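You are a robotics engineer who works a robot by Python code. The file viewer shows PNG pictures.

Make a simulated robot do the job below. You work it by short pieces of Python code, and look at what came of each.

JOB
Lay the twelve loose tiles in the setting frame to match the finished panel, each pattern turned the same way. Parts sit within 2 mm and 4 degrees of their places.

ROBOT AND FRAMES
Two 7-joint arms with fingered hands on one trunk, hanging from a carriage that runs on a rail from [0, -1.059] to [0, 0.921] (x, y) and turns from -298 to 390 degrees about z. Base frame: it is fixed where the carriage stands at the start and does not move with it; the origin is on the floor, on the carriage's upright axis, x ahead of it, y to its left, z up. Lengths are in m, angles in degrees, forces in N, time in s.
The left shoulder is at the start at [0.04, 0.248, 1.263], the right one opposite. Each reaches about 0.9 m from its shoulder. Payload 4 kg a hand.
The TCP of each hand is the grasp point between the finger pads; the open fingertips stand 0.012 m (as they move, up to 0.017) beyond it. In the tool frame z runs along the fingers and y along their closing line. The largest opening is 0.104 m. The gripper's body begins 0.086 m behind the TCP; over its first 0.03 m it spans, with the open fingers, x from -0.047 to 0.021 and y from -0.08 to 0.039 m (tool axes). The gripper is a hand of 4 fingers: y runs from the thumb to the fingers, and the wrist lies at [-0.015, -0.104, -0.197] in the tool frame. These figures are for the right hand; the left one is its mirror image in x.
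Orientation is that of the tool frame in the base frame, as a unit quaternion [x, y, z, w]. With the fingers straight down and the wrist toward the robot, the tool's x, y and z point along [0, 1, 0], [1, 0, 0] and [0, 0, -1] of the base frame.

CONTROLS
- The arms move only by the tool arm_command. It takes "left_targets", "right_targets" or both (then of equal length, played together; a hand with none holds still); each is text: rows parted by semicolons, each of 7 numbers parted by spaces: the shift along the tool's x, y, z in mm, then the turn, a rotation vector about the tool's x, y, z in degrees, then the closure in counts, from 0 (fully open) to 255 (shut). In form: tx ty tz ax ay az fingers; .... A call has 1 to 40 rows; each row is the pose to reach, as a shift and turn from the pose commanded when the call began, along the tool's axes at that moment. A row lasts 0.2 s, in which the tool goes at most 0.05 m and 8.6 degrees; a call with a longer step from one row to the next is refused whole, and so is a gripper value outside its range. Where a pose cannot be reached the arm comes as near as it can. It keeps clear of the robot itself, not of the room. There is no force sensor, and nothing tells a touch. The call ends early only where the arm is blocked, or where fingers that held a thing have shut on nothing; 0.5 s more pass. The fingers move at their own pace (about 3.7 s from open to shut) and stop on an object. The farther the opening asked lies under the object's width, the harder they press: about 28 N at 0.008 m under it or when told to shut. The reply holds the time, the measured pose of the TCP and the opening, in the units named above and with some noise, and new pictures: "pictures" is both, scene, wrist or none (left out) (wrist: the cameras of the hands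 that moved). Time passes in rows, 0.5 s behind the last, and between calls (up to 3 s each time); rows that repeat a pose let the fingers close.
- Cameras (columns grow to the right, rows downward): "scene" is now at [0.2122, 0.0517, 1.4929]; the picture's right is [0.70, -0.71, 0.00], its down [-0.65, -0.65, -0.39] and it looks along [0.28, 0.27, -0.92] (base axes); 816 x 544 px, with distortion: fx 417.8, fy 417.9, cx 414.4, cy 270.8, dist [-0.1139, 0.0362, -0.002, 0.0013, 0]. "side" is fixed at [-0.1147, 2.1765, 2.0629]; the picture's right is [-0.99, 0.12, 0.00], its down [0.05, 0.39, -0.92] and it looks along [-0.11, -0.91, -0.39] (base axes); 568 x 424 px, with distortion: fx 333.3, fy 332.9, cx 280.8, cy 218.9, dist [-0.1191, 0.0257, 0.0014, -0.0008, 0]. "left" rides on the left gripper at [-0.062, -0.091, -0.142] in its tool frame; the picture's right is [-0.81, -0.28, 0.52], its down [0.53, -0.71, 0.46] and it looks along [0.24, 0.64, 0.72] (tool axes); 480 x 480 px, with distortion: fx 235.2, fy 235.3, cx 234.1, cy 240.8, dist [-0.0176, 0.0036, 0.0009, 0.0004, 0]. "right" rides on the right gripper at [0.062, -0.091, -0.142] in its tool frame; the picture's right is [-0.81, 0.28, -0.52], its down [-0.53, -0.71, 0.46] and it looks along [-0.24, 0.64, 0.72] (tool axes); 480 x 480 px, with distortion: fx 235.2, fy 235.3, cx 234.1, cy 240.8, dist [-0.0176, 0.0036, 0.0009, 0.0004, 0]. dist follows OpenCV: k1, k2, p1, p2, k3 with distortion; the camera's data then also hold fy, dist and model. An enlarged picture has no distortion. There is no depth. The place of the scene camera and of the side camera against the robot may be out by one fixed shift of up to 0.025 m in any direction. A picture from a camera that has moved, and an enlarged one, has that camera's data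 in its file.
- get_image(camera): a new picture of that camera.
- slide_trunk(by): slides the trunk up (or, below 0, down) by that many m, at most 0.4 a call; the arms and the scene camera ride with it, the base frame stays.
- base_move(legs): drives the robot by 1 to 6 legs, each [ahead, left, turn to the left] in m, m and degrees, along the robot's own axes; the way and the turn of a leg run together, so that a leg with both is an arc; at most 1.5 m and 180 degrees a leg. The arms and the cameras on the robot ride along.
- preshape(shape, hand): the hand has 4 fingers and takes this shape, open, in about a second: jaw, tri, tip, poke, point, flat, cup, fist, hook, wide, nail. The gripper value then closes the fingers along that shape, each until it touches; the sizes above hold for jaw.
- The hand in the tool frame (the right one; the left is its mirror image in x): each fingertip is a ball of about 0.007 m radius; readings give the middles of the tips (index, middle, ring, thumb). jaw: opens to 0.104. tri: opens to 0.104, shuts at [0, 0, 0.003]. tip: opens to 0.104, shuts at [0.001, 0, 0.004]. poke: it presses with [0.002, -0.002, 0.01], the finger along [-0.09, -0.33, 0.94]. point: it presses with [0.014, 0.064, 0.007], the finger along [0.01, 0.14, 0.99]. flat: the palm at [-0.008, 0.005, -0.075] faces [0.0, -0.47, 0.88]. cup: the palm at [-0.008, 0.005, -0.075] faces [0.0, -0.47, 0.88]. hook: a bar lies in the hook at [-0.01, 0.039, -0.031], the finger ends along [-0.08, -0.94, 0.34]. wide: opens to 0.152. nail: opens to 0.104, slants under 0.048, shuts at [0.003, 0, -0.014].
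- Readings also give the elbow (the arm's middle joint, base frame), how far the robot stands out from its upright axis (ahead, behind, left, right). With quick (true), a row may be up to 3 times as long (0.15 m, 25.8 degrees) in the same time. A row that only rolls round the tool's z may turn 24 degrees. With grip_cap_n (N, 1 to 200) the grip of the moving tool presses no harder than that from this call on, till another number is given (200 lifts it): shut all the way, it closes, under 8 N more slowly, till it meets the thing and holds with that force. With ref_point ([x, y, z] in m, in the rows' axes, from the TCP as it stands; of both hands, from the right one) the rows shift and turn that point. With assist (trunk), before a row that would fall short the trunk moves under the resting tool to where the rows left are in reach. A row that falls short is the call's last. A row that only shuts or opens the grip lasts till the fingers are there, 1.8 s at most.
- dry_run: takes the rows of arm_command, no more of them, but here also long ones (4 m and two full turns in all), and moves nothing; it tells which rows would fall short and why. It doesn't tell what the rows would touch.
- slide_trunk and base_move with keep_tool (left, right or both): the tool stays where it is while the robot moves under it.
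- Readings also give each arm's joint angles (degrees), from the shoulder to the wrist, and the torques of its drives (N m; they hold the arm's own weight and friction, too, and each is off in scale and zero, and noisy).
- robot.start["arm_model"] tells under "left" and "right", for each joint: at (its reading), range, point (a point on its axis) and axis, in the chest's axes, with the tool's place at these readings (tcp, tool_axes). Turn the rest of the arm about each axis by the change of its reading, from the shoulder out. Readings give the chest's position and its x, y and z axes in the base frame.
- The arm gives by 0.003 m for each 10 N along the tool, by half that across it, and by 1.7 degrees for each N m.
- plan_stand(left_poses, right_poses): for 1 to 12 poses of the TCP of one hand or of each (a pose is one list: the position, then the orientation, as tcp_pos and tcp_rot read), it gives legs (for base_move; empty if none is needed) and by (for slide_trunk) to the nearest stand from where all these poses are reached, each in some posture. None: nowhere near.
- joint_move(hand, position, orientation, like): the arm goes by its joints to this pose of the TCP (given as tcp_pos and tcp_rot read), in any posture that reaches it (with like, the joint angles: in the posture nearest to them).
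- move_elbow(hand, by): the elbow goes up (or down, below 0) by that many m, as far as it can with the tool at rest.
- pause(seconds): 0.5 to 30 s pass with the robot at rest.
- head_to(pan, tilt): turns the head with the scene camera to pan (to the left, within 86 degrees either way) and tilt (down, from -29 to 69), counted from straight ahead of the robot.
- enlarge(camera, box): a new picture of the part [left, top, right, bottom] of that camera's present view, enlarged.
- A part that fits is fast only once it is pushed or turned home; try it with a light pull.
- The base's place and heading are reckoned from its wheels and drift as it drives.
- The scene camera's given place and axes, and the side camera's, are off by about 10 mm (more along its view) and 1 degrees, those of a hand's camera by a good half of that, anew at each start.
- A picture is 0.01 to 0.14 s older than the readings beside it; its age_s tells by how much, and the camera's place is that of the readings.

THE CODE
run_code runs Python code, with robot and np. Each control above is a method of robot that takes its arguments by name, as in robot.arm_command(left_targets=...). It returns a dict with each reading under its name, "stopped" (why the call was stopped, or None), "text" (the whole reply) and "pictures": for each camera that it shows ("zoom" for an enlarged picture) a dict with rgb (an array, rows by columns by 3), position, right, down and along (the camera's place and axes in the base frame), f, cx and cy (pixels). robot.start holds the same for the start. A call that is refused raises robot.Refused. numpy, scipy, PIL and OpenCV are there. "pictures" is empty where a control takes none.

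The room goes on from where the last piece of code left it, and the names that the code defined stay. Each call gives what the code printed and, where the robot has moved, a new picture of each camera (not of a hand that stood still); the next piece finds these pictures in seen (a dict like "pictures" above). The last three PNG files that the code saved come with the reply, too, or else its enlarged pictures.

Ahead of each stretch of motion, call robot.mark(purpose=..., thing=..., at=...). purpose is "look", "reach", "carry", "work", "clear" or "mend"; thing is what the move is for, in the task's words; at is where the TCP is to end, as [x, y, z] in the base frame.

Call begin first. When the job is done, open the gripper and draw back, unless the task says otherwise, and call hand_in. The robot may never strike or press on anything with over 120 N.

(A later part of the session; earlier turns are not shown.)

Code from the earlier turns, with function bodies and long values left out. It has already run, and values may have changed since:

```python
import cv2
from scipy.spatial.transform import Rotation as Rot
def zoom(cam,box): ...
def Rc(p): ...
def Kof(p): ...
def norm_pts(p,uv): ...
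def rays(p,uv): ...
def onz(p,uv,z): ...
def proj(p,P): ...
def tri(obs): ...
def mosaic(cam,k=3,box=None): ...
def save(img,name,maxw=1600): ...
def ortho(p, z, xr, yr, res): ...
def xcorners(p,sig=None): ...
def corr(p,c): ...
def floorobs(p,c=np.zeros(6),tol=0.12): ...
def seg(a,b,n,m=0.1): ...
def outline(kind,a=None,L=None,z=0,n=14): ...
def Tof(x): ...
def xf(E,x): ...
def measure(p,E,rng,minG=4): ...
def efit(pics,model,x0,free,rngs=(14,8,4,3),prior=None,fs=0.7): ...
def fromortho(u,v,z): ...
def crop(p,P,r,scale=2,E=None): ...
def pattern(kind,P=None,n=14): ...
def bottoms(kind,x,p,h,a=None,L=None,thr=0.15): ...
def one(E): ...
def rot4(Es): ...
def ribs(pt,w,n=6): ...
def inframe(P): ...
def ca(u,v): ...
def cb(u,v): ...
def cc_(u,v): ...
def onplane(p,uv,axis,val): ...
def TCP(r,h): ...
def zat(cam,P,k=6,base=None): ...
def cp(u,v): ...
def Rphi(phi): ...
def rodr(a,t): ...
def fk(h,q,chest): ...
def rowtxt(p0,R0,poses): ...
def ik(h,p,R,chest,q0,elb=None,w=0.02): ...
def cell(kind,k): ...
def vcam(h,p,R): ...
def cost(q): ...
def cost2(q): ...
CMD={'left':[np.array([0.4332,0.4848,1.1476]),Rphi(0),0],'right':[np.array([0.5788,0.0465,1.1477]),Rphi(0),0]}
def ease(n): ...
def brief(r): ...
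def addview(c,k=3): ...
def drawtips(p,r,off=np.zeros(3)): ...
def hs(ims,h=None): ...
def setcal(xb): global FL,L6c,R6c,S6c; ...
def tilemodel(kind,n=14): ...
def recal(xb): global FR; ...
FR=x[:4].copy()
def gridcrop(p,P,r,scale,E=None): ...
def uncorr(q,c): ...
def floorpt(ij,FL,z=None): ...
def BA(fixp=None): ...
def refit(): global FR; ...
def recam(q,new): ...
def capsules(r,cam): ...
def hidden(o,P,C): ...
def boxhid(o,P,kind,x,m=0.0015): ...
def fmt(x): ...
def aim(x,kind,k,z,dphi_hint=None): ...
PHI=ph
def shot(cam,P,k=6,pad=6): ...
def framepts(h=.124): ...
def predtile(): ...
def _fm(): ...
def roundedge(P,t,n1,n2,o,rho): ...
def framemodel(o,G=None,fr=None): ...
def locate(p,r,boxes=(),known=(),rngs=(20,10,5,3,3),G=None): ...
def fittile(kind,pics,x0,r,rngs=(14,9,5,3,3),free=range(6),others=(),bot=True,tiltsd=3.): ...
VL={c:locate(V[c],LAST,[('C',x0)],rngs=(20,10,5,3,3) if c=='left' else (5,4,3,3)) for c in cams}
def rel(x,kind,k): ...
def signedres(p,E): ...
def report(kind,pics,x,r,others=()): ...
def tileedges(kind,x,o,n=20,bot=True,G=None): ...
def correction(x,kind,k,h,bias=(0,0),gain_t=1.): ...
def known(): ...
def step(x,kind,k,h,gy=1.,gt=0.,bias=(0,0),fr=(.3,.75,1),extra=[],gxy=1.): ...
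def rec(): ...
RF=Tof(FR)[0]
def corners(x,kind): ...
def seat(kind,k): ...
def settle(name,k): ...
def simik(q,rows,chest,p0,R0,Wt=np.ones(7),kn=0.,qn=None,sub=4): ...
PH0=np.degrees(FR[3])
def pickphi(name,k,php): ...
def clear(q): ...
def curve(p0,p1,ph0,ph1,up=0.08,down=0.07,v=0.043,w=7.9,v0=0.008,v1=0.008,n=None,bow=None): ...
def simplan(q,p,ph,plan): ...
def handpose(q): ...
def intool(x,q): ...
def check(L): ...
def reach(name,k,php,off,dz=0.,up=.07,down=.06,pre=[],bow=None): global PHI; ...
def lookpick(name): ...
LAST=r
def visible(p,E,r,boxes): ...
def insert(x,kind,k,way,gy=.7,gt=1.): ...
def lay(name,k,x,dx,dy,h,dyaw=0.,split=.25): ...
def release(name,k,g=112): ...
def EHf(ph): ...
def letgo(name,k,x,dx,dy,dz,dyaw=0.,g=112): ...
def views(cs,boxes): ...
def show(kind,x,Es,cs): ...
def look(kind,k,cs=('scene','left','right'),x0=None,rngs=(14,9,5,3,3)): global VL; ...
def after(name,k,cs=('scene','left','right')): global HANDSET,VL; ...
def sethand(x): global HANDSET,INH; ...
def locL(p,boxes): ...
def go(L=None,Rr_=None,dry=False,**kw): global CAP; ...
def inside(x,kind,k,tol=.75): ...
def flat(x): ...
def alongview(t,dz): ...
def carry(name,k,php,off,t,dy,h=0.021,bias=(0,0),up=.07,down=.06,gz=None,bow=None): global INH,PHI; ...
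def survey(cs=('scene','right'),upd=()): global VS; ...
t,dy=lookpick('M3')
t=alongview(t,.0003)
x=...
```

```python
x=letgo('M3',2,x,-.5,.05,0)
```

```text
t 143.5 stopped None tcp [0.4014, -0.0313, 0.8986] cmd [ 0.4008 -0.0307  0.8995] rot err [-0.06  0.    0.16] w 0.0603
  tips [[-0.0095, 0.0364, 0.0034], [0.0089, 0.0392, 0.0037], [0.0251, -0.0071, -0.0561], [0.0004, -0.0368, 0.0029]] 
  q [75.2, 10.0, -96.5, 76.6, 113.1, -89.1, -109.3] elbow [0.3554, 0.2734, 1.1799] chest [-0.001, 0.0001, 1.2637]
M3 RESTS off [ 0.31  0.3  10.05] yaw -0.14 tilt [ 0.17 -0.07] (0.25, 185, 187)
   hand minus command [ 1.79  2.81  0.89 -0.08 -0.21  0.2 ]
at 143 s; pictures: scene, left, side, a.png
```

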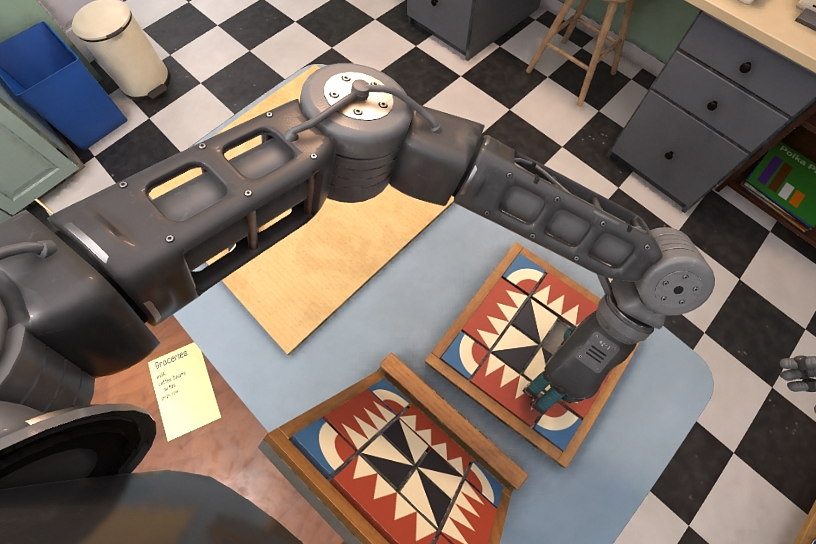

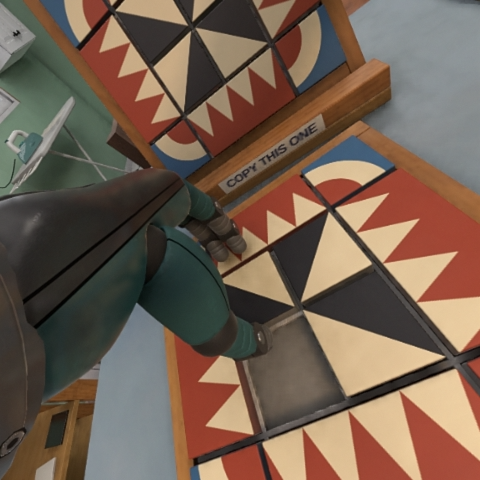

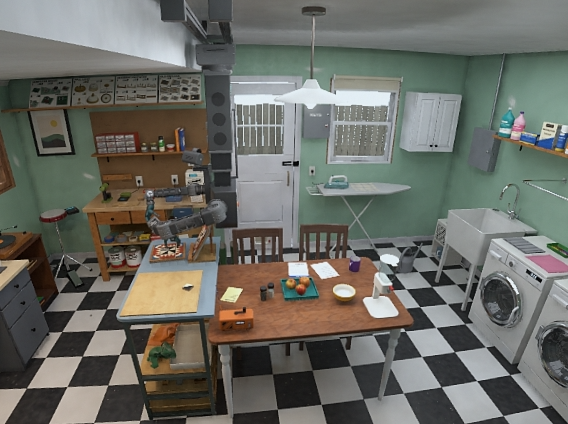

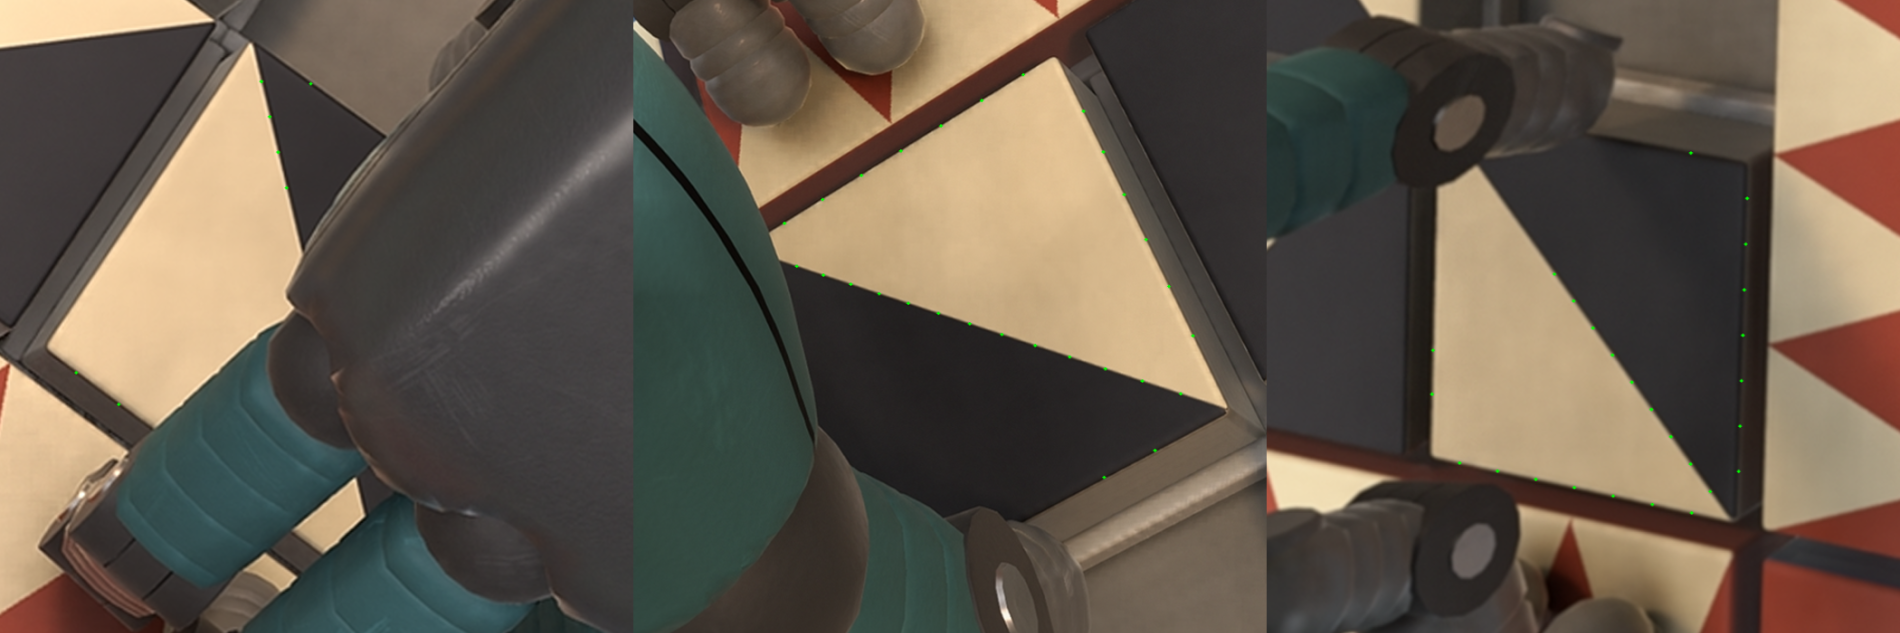

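```python
import inspect
print(CMD['left'],PHI,PH0)
print(pickphi('M4',3,PH0-90))
```

```text
[array([ 0.4008, -0.0307,  0.8995]), array([[ 0.1046, -0.9945,  0.0002],
       [-0.9945, -0.1046, -0.0017],
       [ 0.0017,  0.    , -1.    ]]), 112] -173.9978491709395 6.383467899480709
-31.388891707447954
at 143 s; pictures: none, as the robot has not moved
```

```python
EH=EHf(pickphi('M4',3,PH0-90))+[-.0005,-.0005,-.0012]
r=reach('M4',3,PH0-90,0,dz=.002)
if r is not None:
    t,dy=lookpick('M4'); survey(upd=['M3'])
```

```text
23 rows; every row is in reach | panel 0.105 table 0.055 aerial 0.119 right 0.14 lim 11 [  71.  126. -114.  128.  115.  -24.  -61.]
t 148.6 stopped None tcp [0.23, 0.4657, 0.8873] cmd [0.2294 0.4664 0.8883] rot err [-0.17  0.3  -0.3 ] w 0.0663
  tips [[-0.0091, 0.0401, 0.0044], [0.0089, 0.0399, 0.0035], [0.0256, -0.0072, -0.0549], [-0.0001, -0.0415, 0.003]] 
  q [69.8, 126.0, -113.3, 127.7, 116.2, -23.7, -62.1] elbow [-0.1223, 0.5286, 1.3122] chest [-0.001, 0.0001, 1.2637]
left [228.05 467.9  881.4 ] yaw -31.43 tilt [0. 0.] (0.18, 70, 84) 
scene [228.97 467.08 880.95] yaw -31.44 tilt [0. 0.] (0.23, 104, 104) 
in tool [ 0.6  -1.35  6.85] yaw 0.27 implied hand-cmd [ 0.12 -1.25 -0.45]
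   scene rot [-0.11  0.07  0.02] shift [-0.48  1.02  0.39] med 0.23 in 747/757
   right rot [-0.04  0.06  0.02] shift [-0.15 -0.47  0.04] med 0.22 in 708/730
C1 off [ 0.23  0.34 10.14] yaw -0.17 tilt [-0.22  0.05] (0.19, 245, 245)
C2 off [-0.05 -0.03 10.15] yaw 0.46 tilt [-0.16  0.13] (0.18, 225, 225)
C3 off [ 0.59 -0.09 10.1 ] yaw 0.07 tilt [-0.13 -0.02] (0.2, 245, 245)
C4 off [ 0.3   0.31 10.18] yaw -0.38 tilt [-0.17 -0.03] (0.17, 245, 245)
E3 off [ 0.28  0.44 10.11] yaw 0.02 tilt [-0.1   0.11] (0.16, 285, 285)
E2 off [ 0.57 -0.56 10.05] yaw 0.05 tilt [ 0.09 -0.03] (0.13, 254, 265)
E1 off [ 0.24  0.38 10.  ] yaw 0.01 tilt [0.3  0.01] (0.16, 265, 265)
E4 off [ 0.46  0.59 10.09] yaw -0.03 tilt [-0.01 -0.05] (0.11, 265, 265)
M2 off [-0.33  0.57 10.29] yaw -0.08 tilt [-0.65 -0.04] (0.29, 225, 225)
M1 off [-0.21 -0.53 10.14] yaw 0.00 tilt [-0.12 -0.01] (0.31, 225, 225)
M3 off [ 0.49  0.32 10.12] yaw -0.04 tilt [-0.21  0.05] (0.21, 205, 225)
at 149 s; pictures: scene, left, side, a.png
```

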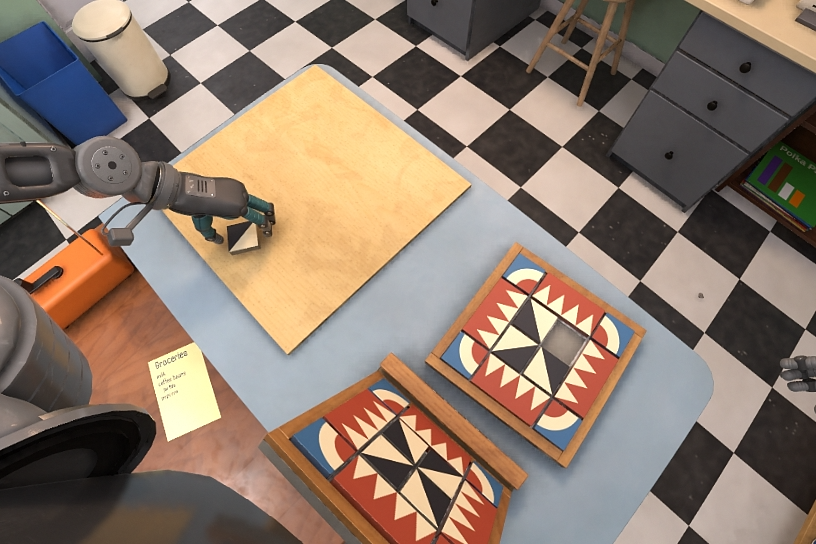

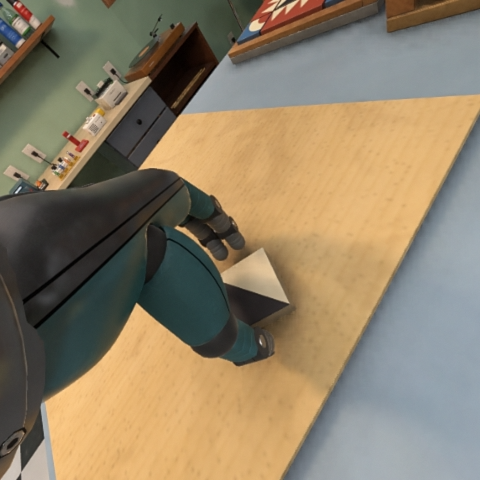

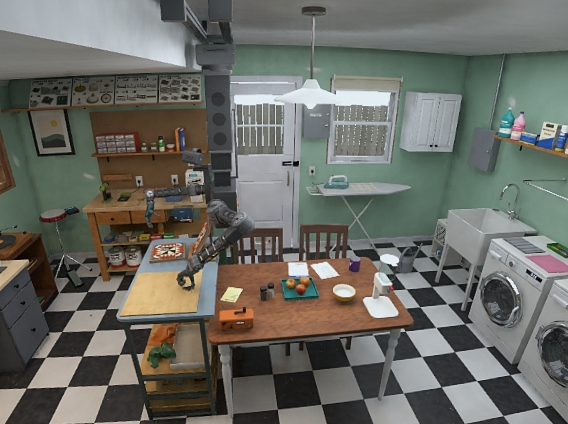

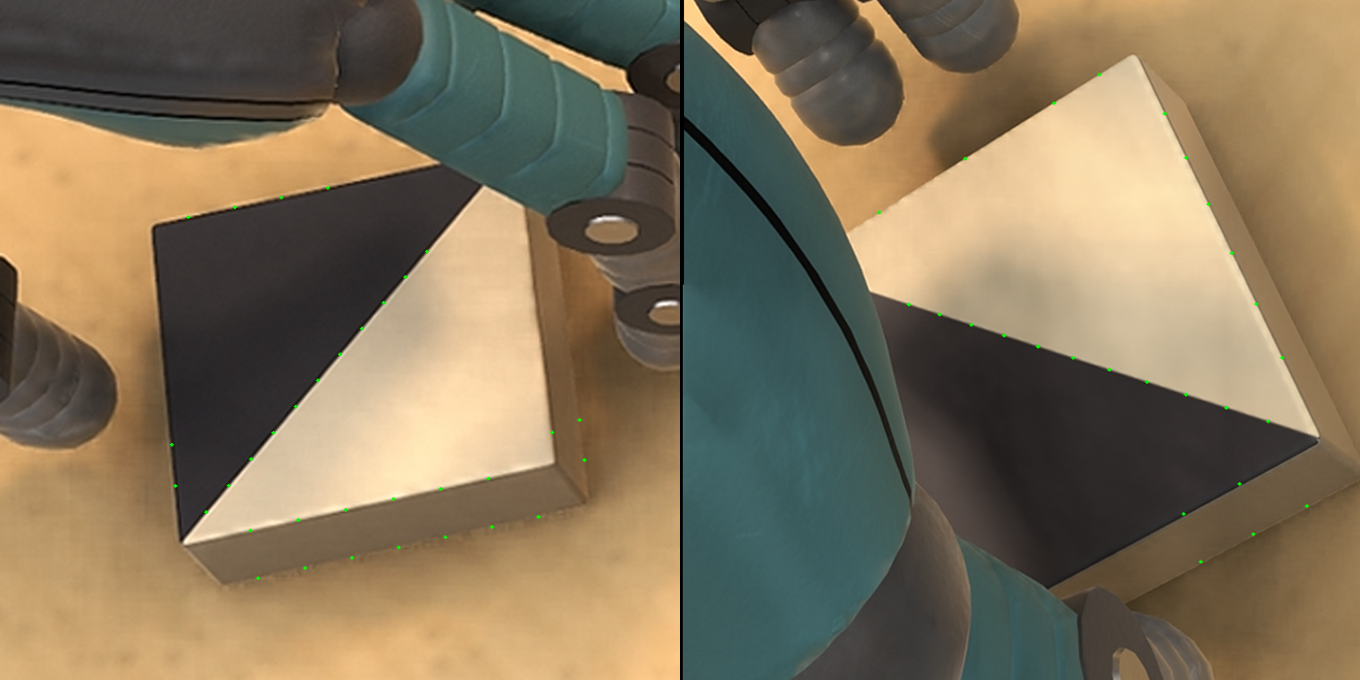

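```python
t=alongview(t,+0.0003)
EH=np.array([-.0003,.0014,0.]); TILT=np.radians([0.,-0.2,0])
r=carry('M4',3,PH0-90,0,t,dy,h=.028,gz=.0047)
if r is not None: x=look('M',3,rngs=(20,14,9,5,3,3))
```

```text
t 150.3 stopped None tcp [0.2305, 0.4661, 0.8841] cmd [0.2298 0.467  0.8858] rot err [-0.06  0.1   0.31] w 0.0445
  tips [[-0.0088, 0.0291, 0.0038], [0.0084, 0.03, 0.0036], [0.0243, -0.0069, -0.0597], [0.0001, -0.032, 0.0024]] 
  q [69.7, 125.7, -113.8, 127.5, 116.0, -22.9, -61.8] elbow [-0.1198, 0.529, 1.3108] chest [-0.001, 0.0001, 1.2637]
gripped [231.4  467.26 880.18] yaw -31.83 tilt [0. 0.] (0.04, 60, 67) in tool [ 0.96 -0.1   4.29]
19 rows; every row is in reach | panel 0.131 table 0.060 aerial 0.123 right 0.17 lim 11 [ 66.  33. -86. 101.  80. -49. -19.]
t 154.5 stopped None tcp [0.4581, -0.0217, 0.909] cmd [ 0.4572 -0.0233  0.909 ] rot err [-0.   -0.14  0.25] w 0.0445
  tips [[-0.0095, 0.0276, 0.0046], [0.0086, 0.0278, 0.0042], [0.0258, -0.0049, -0.0664], [-0.0016, -0.0324, 0.0028]] 
  q [67.2, 32.7, -87.4, 101.2, 79.9, -48.5, -18.2] elbow [0.3069, 0.3965, 1.1518] chest [-0.0011, 0.0001, 1.2638]
   scene rot [-0.09  0.1   0.01] shift [-0.77  1.23  0.04] med 0.27 in 438/439
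   left rot [ 0.08 -0.05  0.03] shift [-0.22  0.35 -0.11] med 0.41 in 429/448
   right rot [-0.04  0.05  0.01] shift [-0.14 -0.44 -0.13] med 0.20 in 490/499
   scene off [ 0.1   1.57 29.17] yaw 1.80 tilt [ 0.36 -0.92] (0.17, 79, 87)
   left off [ 0.45  0.52 26.23] yaw 1.57 tilt [-1.48  1.78] (0.17, 66, 75)
   right off [ 0.09  1.61 29.17] yaw 1.57 tilt [ 0.36 -0.92] (0.08, 55, 58)
TILE off [ 0.05  1.55 29.17] yaw 1.78 tilt [ 0.36 -0.92] (0.25, 191, 213) in tool [ 0.22 -1.27  3.26] 
   [[1.51, -1.15, 14.91], [51.48, 0.4, 15.72], [3.07, -51.13, 14.62], [53.04, -49.58, 15.43]]
   hand minus command [ 0.46  1.87  0.14  0.07 -0.01  0.28]
at 155 s; pictures: scene, left, side, a.png
```

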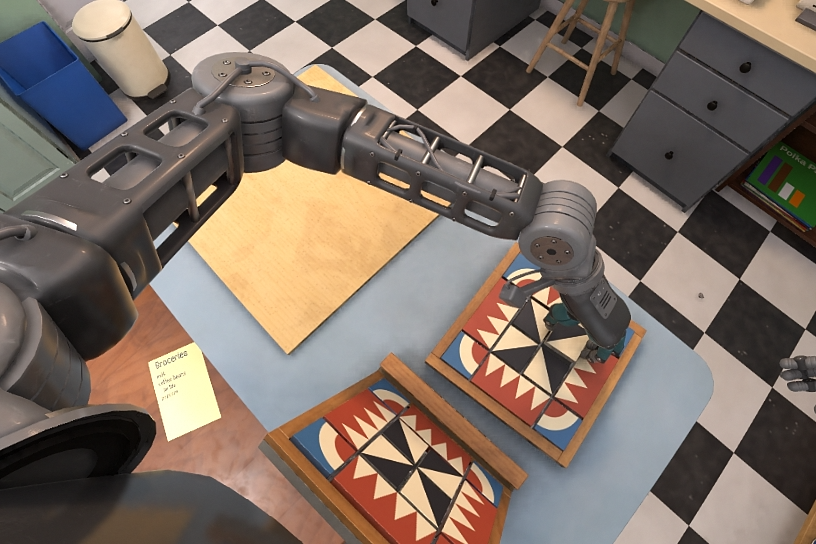

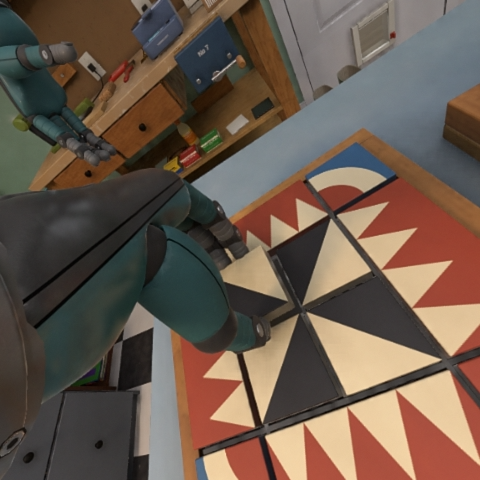

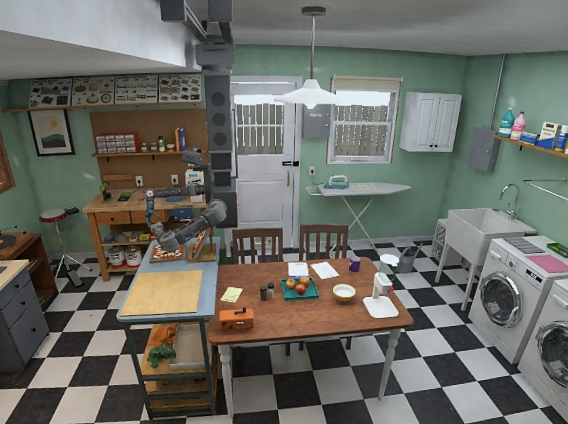

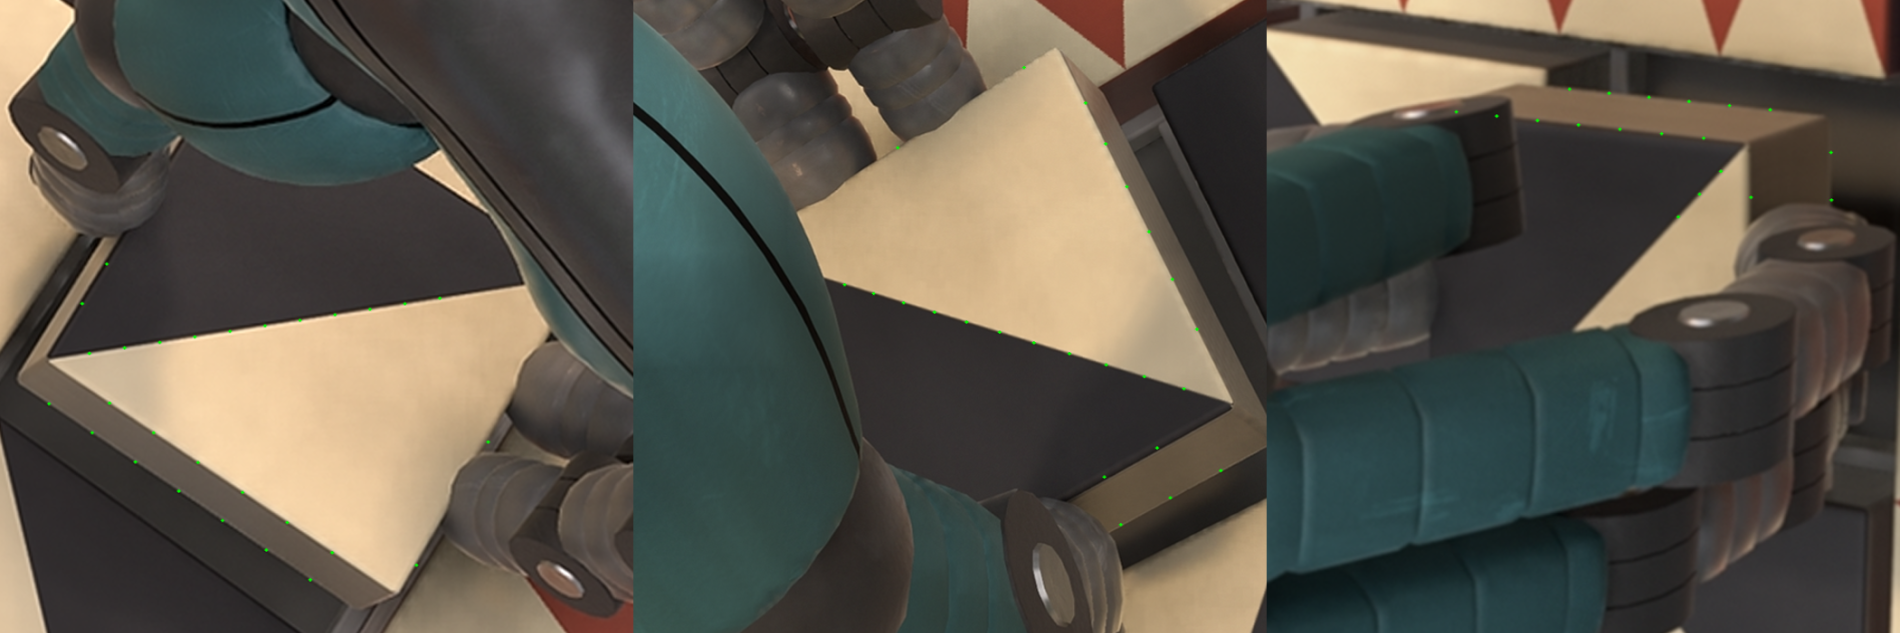

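```python
r=insert(x,'M',3,[(0,0.15,26),(0,0.15,22.2),(0,0.15,20.7),(0,0.15,20.4)],gy=.88,gt=.7)
x=look('M',3)
print(inside(x,'M',3,.45), corners(seat('M',3),'M'))
```

```text
t 155.8 stopped None tcp [0.4564, -0.0257, 0.8997] cmd [ 0.4573 -0.0247  0.9002] rot err [-0.08 -0.1  -0.14] w 0.045
  tips [[-0.0095, 0.0276, 0.0046], [0.0086, 0.0278, 0.0042], [0.0271, -0.0043, -0.065], [-0.0016, -0.0324, 0.0028]] 
  q [66.2, 32.0, -87.4, 99.6, 81.7, -48.2, -21.8] elbow [0.3047, 0.3915, 1.1469] chest [-0.001, 0.0, 1.2638]
   scene rot [-0.07  0.12  0.  ] shift [-1.14  1.13 -0.  ] med 0.26 in 432/433
   left rot [ 0.06 -0.02 -0.02] shift [ 0.06  0.2  -0.12] med 0.42 in 417/446
   right rot [-0.04  0.05  0.01] shift [-0.12 -0.57 -0.09] med 0.19 in 473/482
   scene off [-1.13 -0.81 20.69] yaw -0.33 tilt [ 0.53 -0.47] (0.21, 83, 85)
   left off [-0.94 -1.48 19.1 ] yaw -0.47 tilt [-0.9   0.21] (0.26, 71, 80)
   right off [-1.14 -0.61 20.69] yaw -0.66 tilt [ 0.53 -0.47] (0.12, 50, 55)
TILE off [-1.19 -0.83 20.69] yaw -0.41 tilt [ 0.53 -0.47] (0.29, 193, 210) in tool [ 0.36 -1.33  2.87] 
   [[1.1, -2.52, 6.71], [51.1, -2.88, 7.12], [0.75, -52.52, 6.25], [50.74, -52.87, 6.66]]
   hand minus command [-0.73  0.68  0.02 -0.01 -0.29  0.01]
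False [[2.0, -2.0, -3.8], [52.0, -2.0, -3.8], [2.0, -52.0, -3.8], [52.0, -52.0, -3.8]]
at 156 s; pictures: scene, left, side, a.png
```

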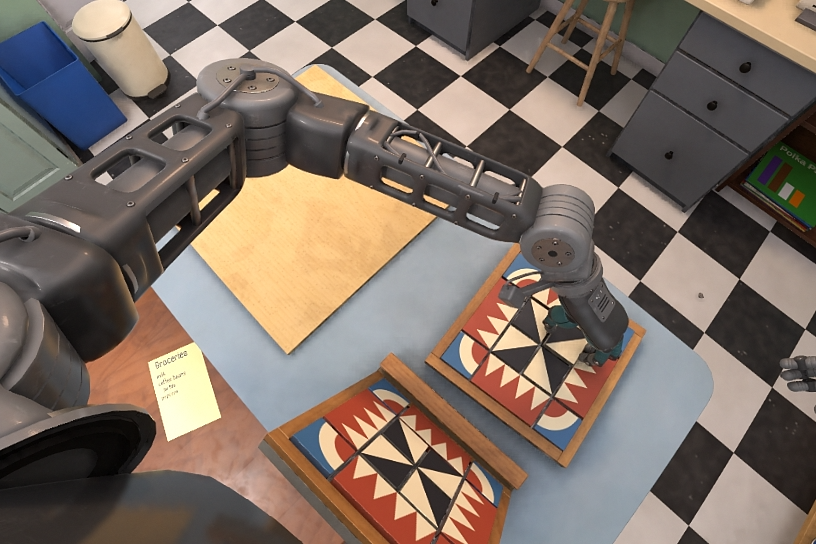

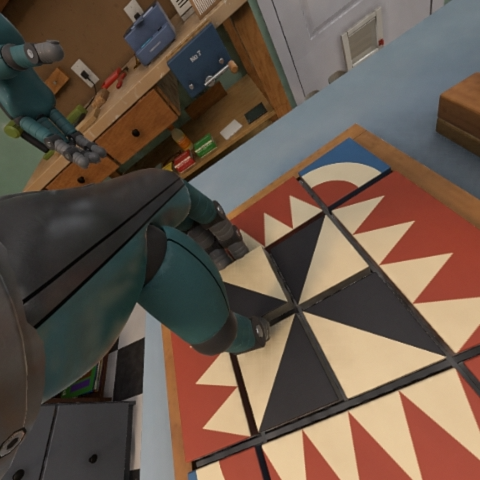

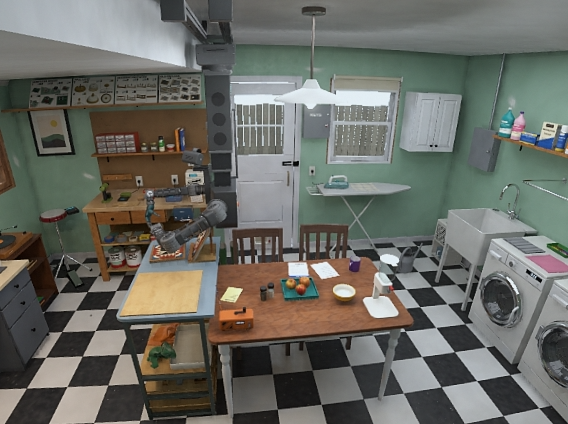

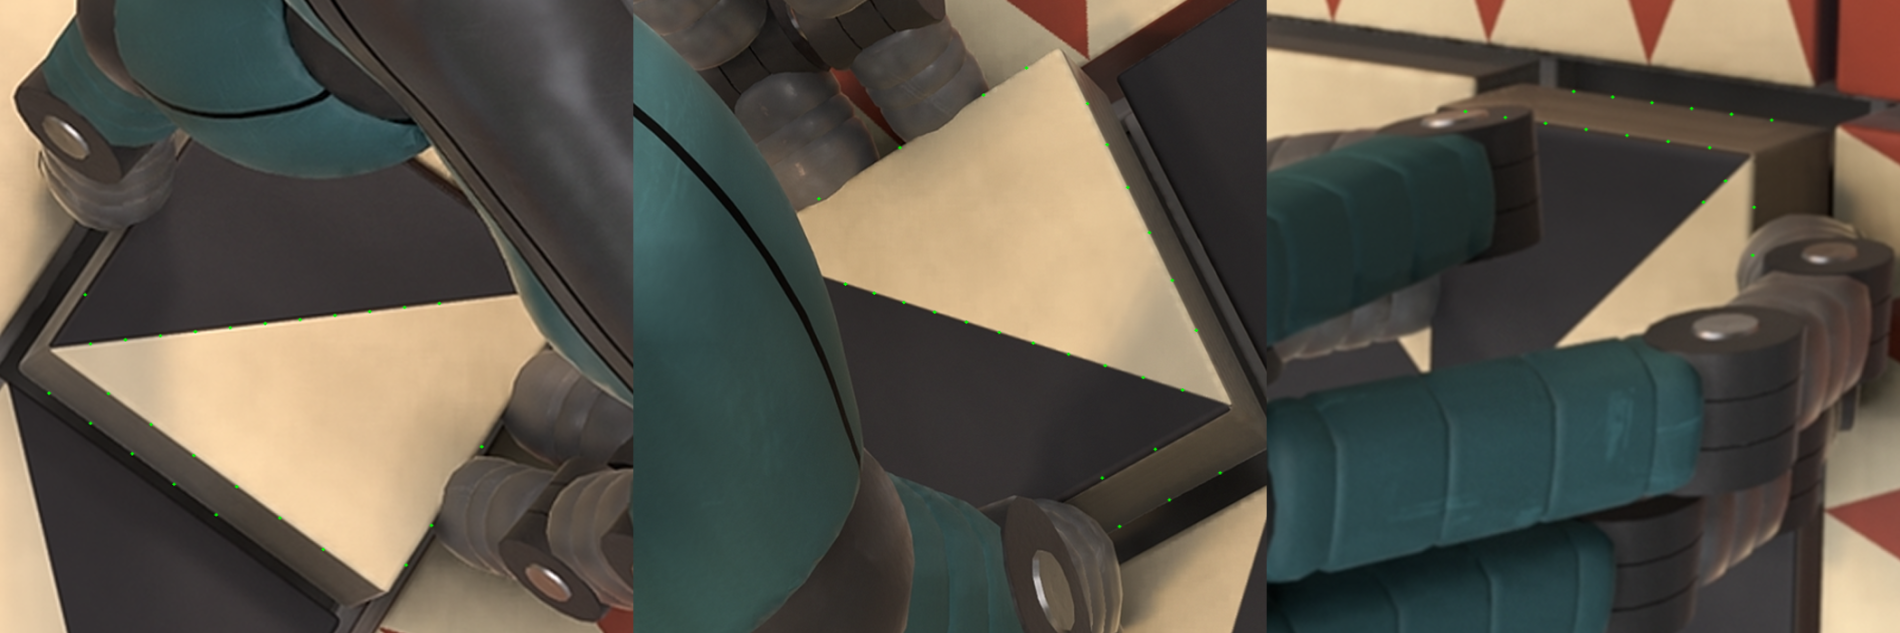

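```python
sethand(x); lay('M4',3,x,0.75,0.45,20.65,dyaw=.25,split=1)
x=look('M',3)
print(inside(x,'M',3,.45), (np.array(corners(x,'M'))-np.array(corners(seat('M',3),'M'))).round(2))
```

```text
t 156.4 stopped None tcp [0.4576, -0.0241, 0.8999] cmd [ 0.458  -0.0242  0.9002] rot err [-0.08 -0.1  -0.28] w 0.045
  tips [[-0.0095, 0.0276, 0.0046], [0.0086, 0.0278, 0.0042], [0.0271, -0.0043, -0.065], [-0.0016, -0.0324, 0.0028]] 
  q [66.2, 32.0, -87.4, 99.5, 81.8, -48.2, -22.0] elbow [0.3047, 0.3915, 1.1469] chest [-0.001, 0.0001, 1.2638]
   scene rot [-0.04  0.1   0.01] shift [-1.25  0.69  0.09] med 0.27 in 435/443
   left rot [ 0.08 -0.1   0.01] shift [-0.02  0.25 -0.11] med 0.40 in 417/450
   right rot [-0.04  0.05  0.01] shift [-0.14 -0.48 -0.15] med 0.19 in 478/488
   scene off [-0.43 -0.38 20.64] yaw -0.42 tilt [ 0.52 -0.58] (0.19, 83, 85)
   left off [-0.25 -0.94 19.12] yaw -0.46 tilt [-0.88  0.06] (0.25, 70, 78)
   right off [-0.45 -0.26 20.64] yaw -0.58 tilt [ 0.52 -0.58] (0.08, 51, 55)
TILE off [-0.48 -0.35 20.64] yaw -0.41 tilt [ 0.52 -0.58] (0.2, 186, 206) in tool [ 0.39 -1.25  2.88] 
   [[1.84, -2.04, 6.62], [51.83, -2.4, 7.12], [1.48, -52.04, 6.16], [51.48, -52.4, 6.66]]
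   hand minus command [-0.82  0.77  0.01  0.01 -0.28 -0.21]
False [[-0.16 -0.04 10.42]
 [-0.17 -0.4  10.92]
 [-0.52 -0.04  9.96]
 [-0.52 -0.4  10.46]]
at 156 s; pictures: scene, side, a.png
```

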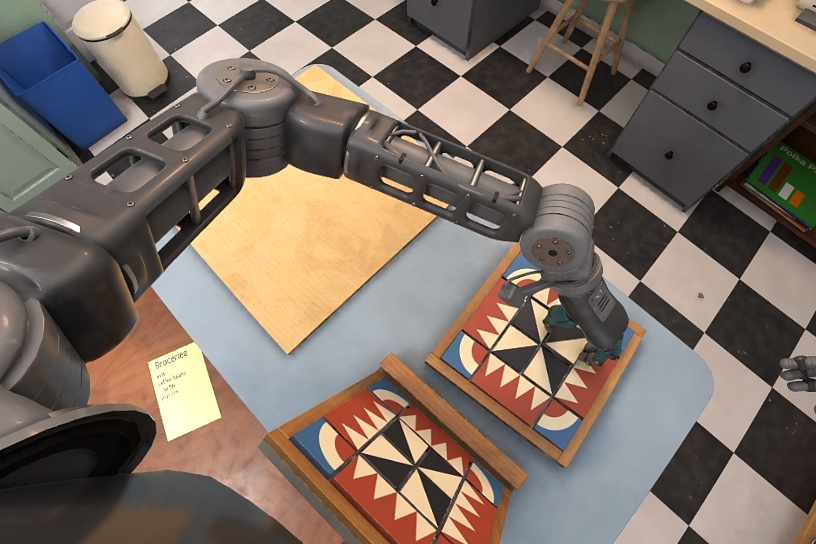

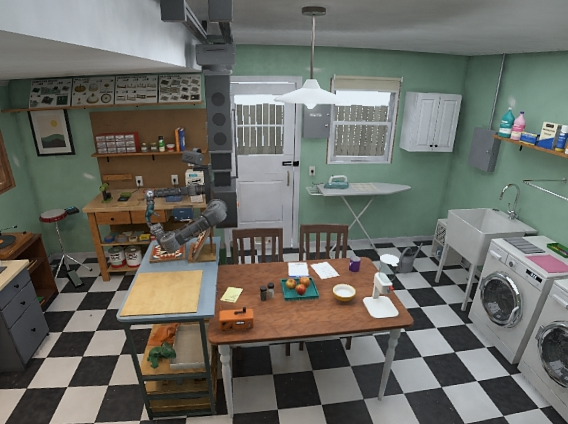

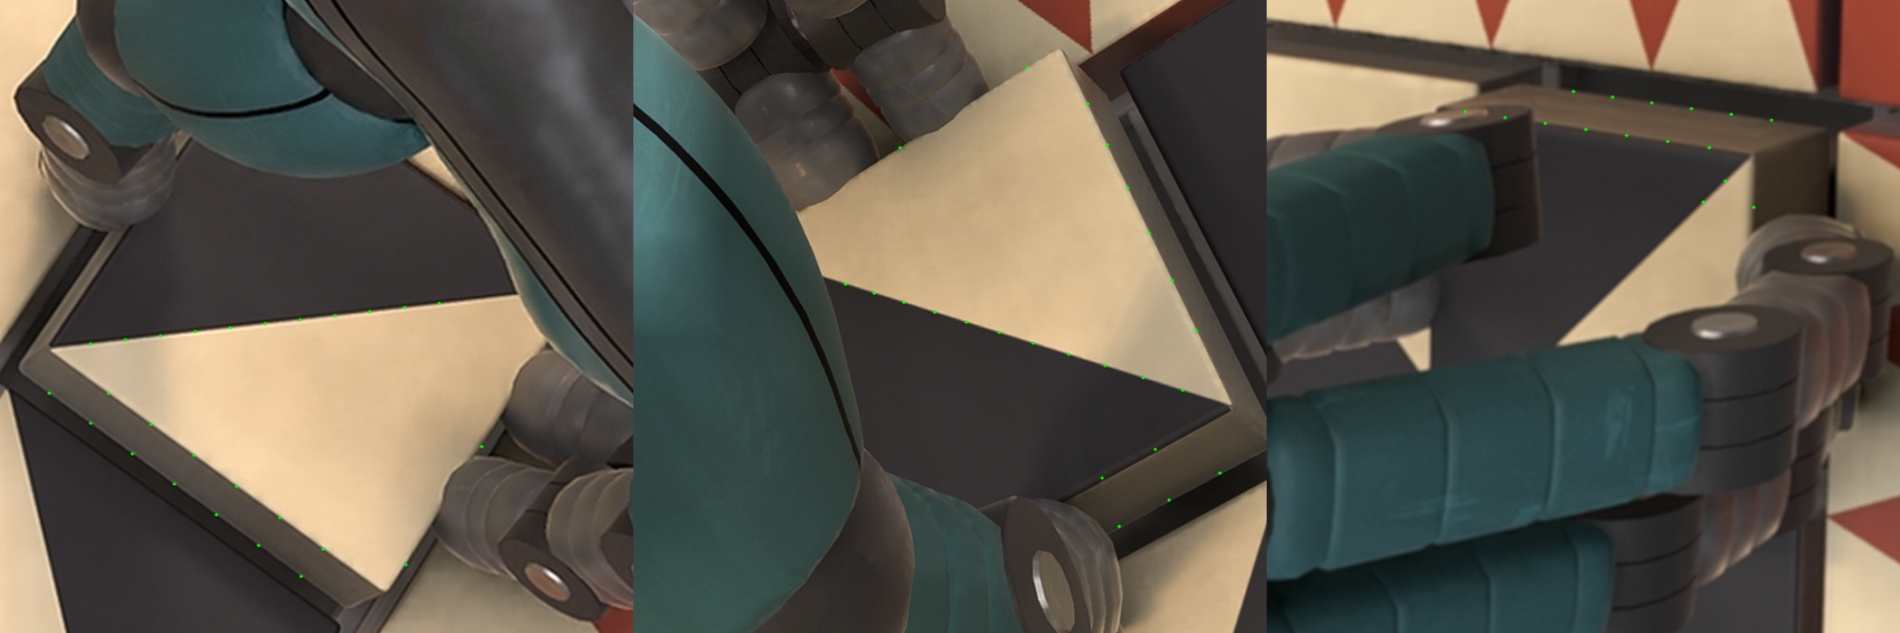

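```python
x=letgo('M4',3,x,0.25,0.1,-0.2,dyaw=.1); print(flat(x))
```

```text
t 157.8 stopped None tcp [0.4587, -0.0239, 0.9001] cmd [ 0.4582 -0.024   0.9   ] rot err [ 0.05 -0.32  0.31] w 0.0583
  tips [[-0.0089, 0.0358, 0.0037], [0.009, 0.0361, 0.0041], [0.0247, -0.0072, -0.0556], [0.0001, -0.0371, 0.0026]] 
  q [66.2, 32.2, -87.3, 99.6, 81.4, -48.1, -21.4] elbow [0.3059, 0.395, 1.1483] chest [-0.001, 0.0001, 1.2638]
M4 RESTS off [ 0.49  0.37 12.06] yaw 1.08 tilt [-0.2 -4.4] (0.17, 171, 175)
   hand minus command [-0.23  1.66  0.29  0.02 -0.27  0.19]
False
at 158 s; pictures: scene, left, side, a.png
```

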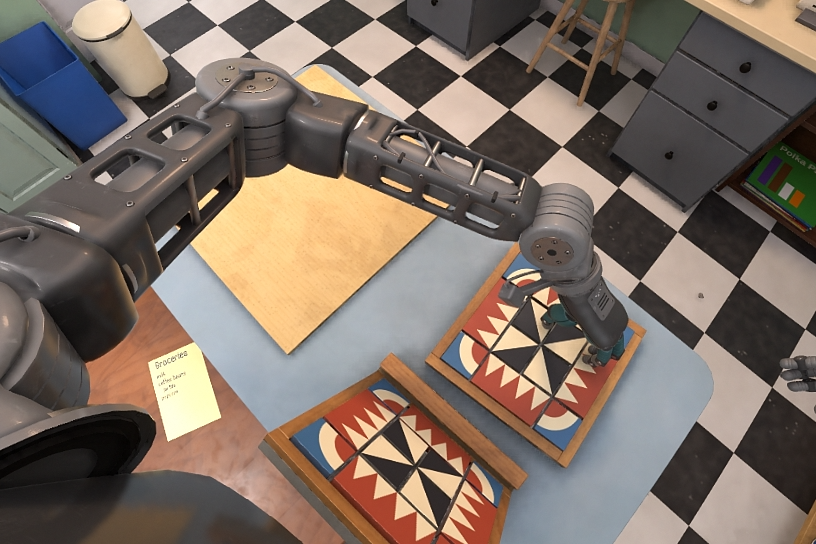

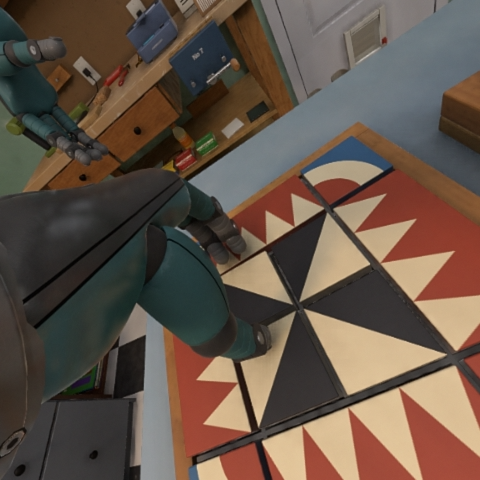

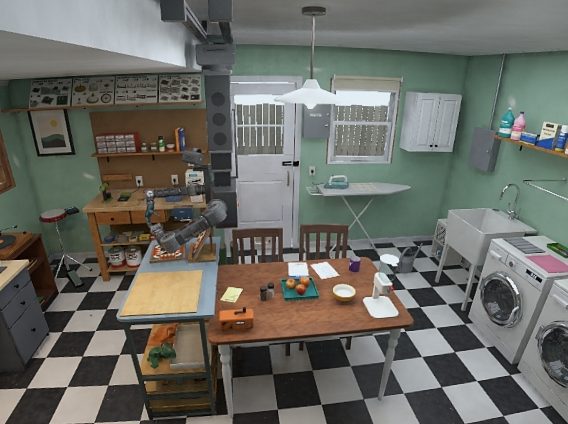

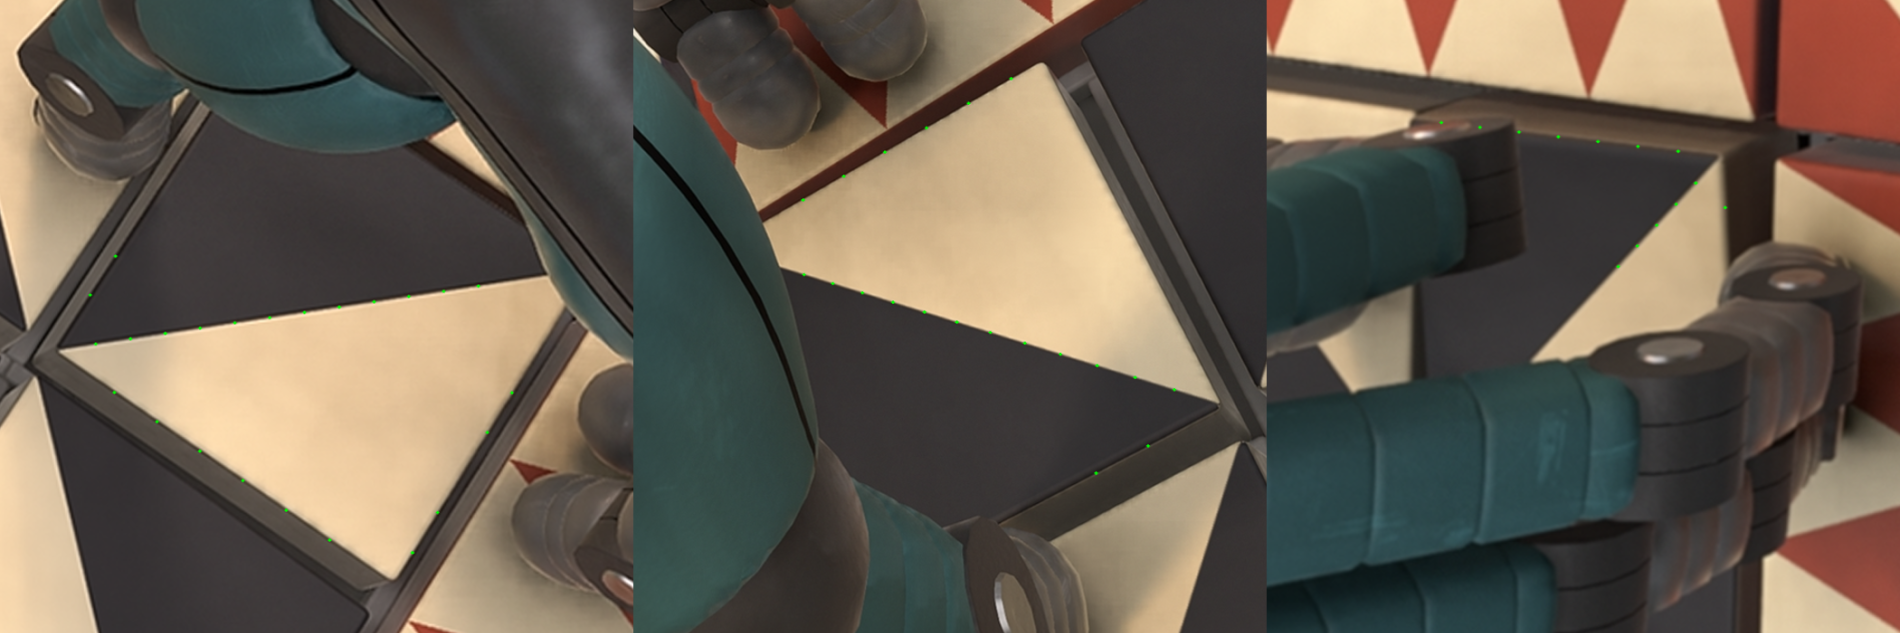

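```python
x=after('M4',3)
print((np.array(corners(x,'M'))-np.array(corners(seat('M',3),'M'))).round(2))
ph_,Rh=handpose(VL['left']); c4,a4=cell('M',3)
tips=np.array(LAST['left_fingertips']); W=ph_+tips@Rh.T
print('tips in frame axes from cell',((W-c4)@RF*1e3).round(2), c4, FR)
```

```text
M4 RESTS off [ 0.49  0.38 12.06] yaw 1.08 tilt [-0.2 -4.4] (0.17, 171, 175)
[[ 1.17 -0.15 -0.14]
 [ 1.02  0.79  3.69]
 [ 2.1  -0.14  0.11]
 [ 1.95  0.8   3.94]]
tips in frame axes from cell [[ -9.13 -36.41  20.08]
 [  8.77 -36.84  19.62]
 [ 24.98   6.59  79.09]
 [  0.43  36.43  20.84]] [ 0.4579 -0.0217  0.8767] [0.428  0.0021 0.8767 0.1114]
at 158 s; pictures: a.png
```

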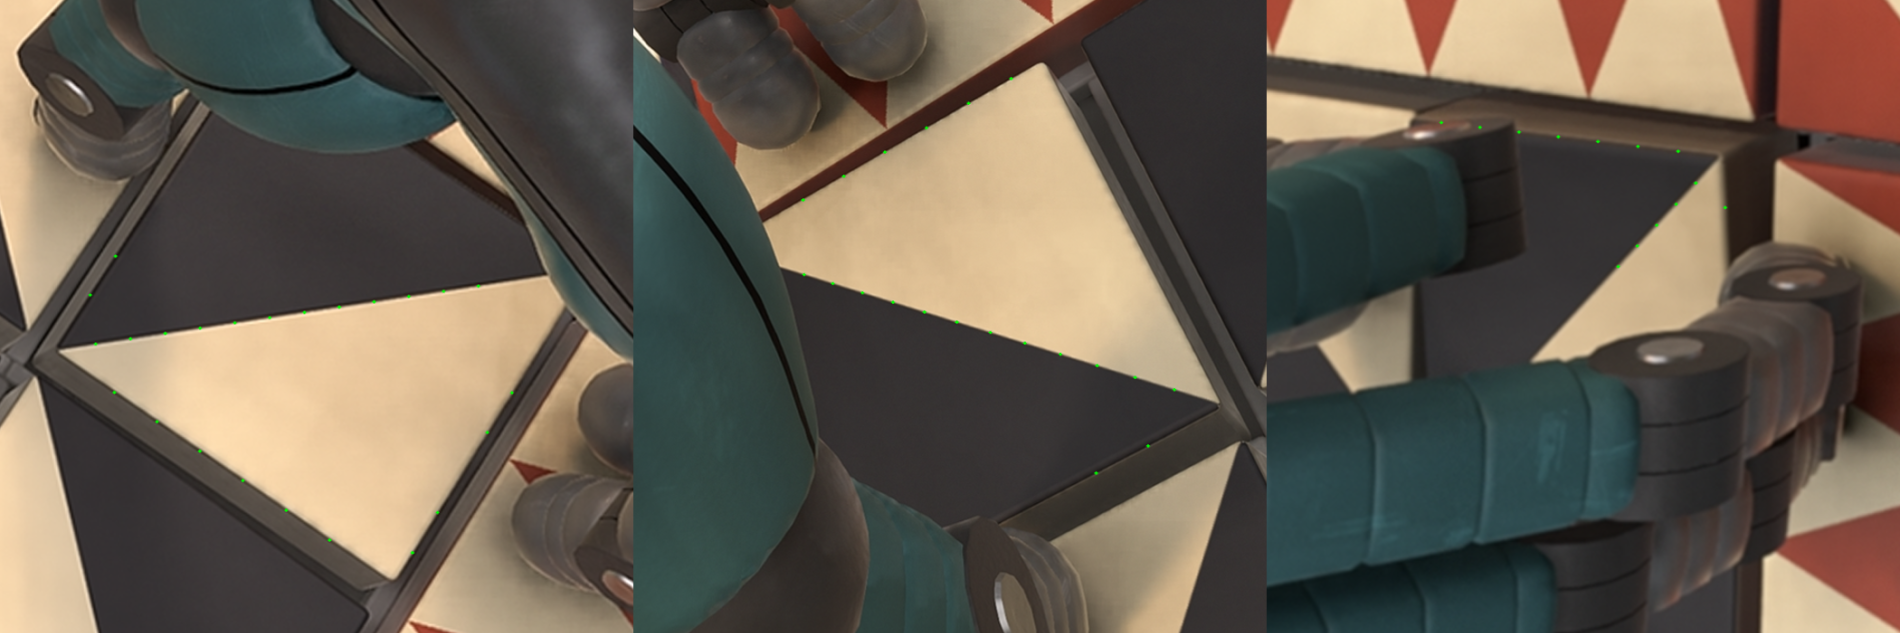

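```python
def ring(p,C,r):
    v=C-np.array(p['position']); v/=np.linalg.norm(v); a=np.cross(v,[0.3,0.2,1]); a/=np.linalg.norm(a); b=np.cross(v,a)
    th=np.linspace(0,2*np.pi,40)[:,None]; return C+r*(np.cos(th)*a+np.sin(th)*b)
ims=[]
for c in ('scene','left','right'):
    p=VL[c]; E=np.vstack([ring(p,W[0],.007),ring(p,W[1],.007),ring(p,W[3],.008)])
    C=(W[3]+W[0]/2+W[1]/2)/2; rr=np.abs(proj(p,E)-proj(p,C)[0]).max()*1.15
    ims.append(cv2.resize(crop(p,C,rr,320/rr,E),(640,640)))
save(hs(ims),'a.png')
p0,R0,g0=CMD['left']; th=tips[3]
def thumbrow(X,Y,Z,lean,eh):
    R=R0@Rot.from_rotvec([-np.radians(lean),0,0]).as_matrix()
    return (c4+RF@[X,Y,Z]/1e3-R@th-np.array(eh)/1e3,R,g0)
print('start',((p0+R0@th-c4)@RF*1e3).round(2))
eh=(-.3,1.0,.1)
way=[(4,33,24.5,.4),(16,21,26.5,1.6),(30,5,26,3.1),(36,-3,22,3.9),(35.5,-5,19.4,4),(32.5,-5,19.0,4),(29.8,-5,19.0,4),(27.2,-5,19.0,4)]
L=[thumbrow(*w,eh) for w in way]
for p,R,g in L: print(((p+np.array(eh)/1e3+tips[[0,1,3]]@R.T-c4)@RF*1e3).round(1).tolist())
print(check(L))
```

```text
start [ 0.58 34.75 20.56]
[[-5.8, -39.8, 24.3], [12.1, -40.3, 23.7], [4.0, 33.0, 24.5]]
[[6.2, -51.8, 27.8], [24.1, -52.3, 27.3], [16.0, 21.0, 26.5]]
[[20.2, -67.7, 29.2], [38.1, -68.3, 28.7], [30.0, 5.0, 26.0]]
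[[26.2, -75.7, 26.2], [44.1, -76.2, 25.7], [36.0, -3.0, 22.0]]
[[25.7, -77.7, 23.8], [43.6, -78.2, 23.2], [35.5, -5.0, 19.4]]
[[22.7, -77.7, 23.4], [40.6, -78.2, 22.8], [32.5, -5.0, 19.0]]
[[20.0, -77.7, 23.4], [37.9, -78.2, 22.8], [29.8, -5.0, 19.0]]
[[17.4, -77.7, 23.4], [35.3, -78.2, 22.8], [27.2, -5.0, 19.0]]
8 rows; every row is in reach | panel 0.122 table 0.068 aerial 0.333 right 0.14 lim 46 [ 65.  26. -85.  90.  86. -46. -28.]
True
at 158 s; pictures: scene, side, a.png
```

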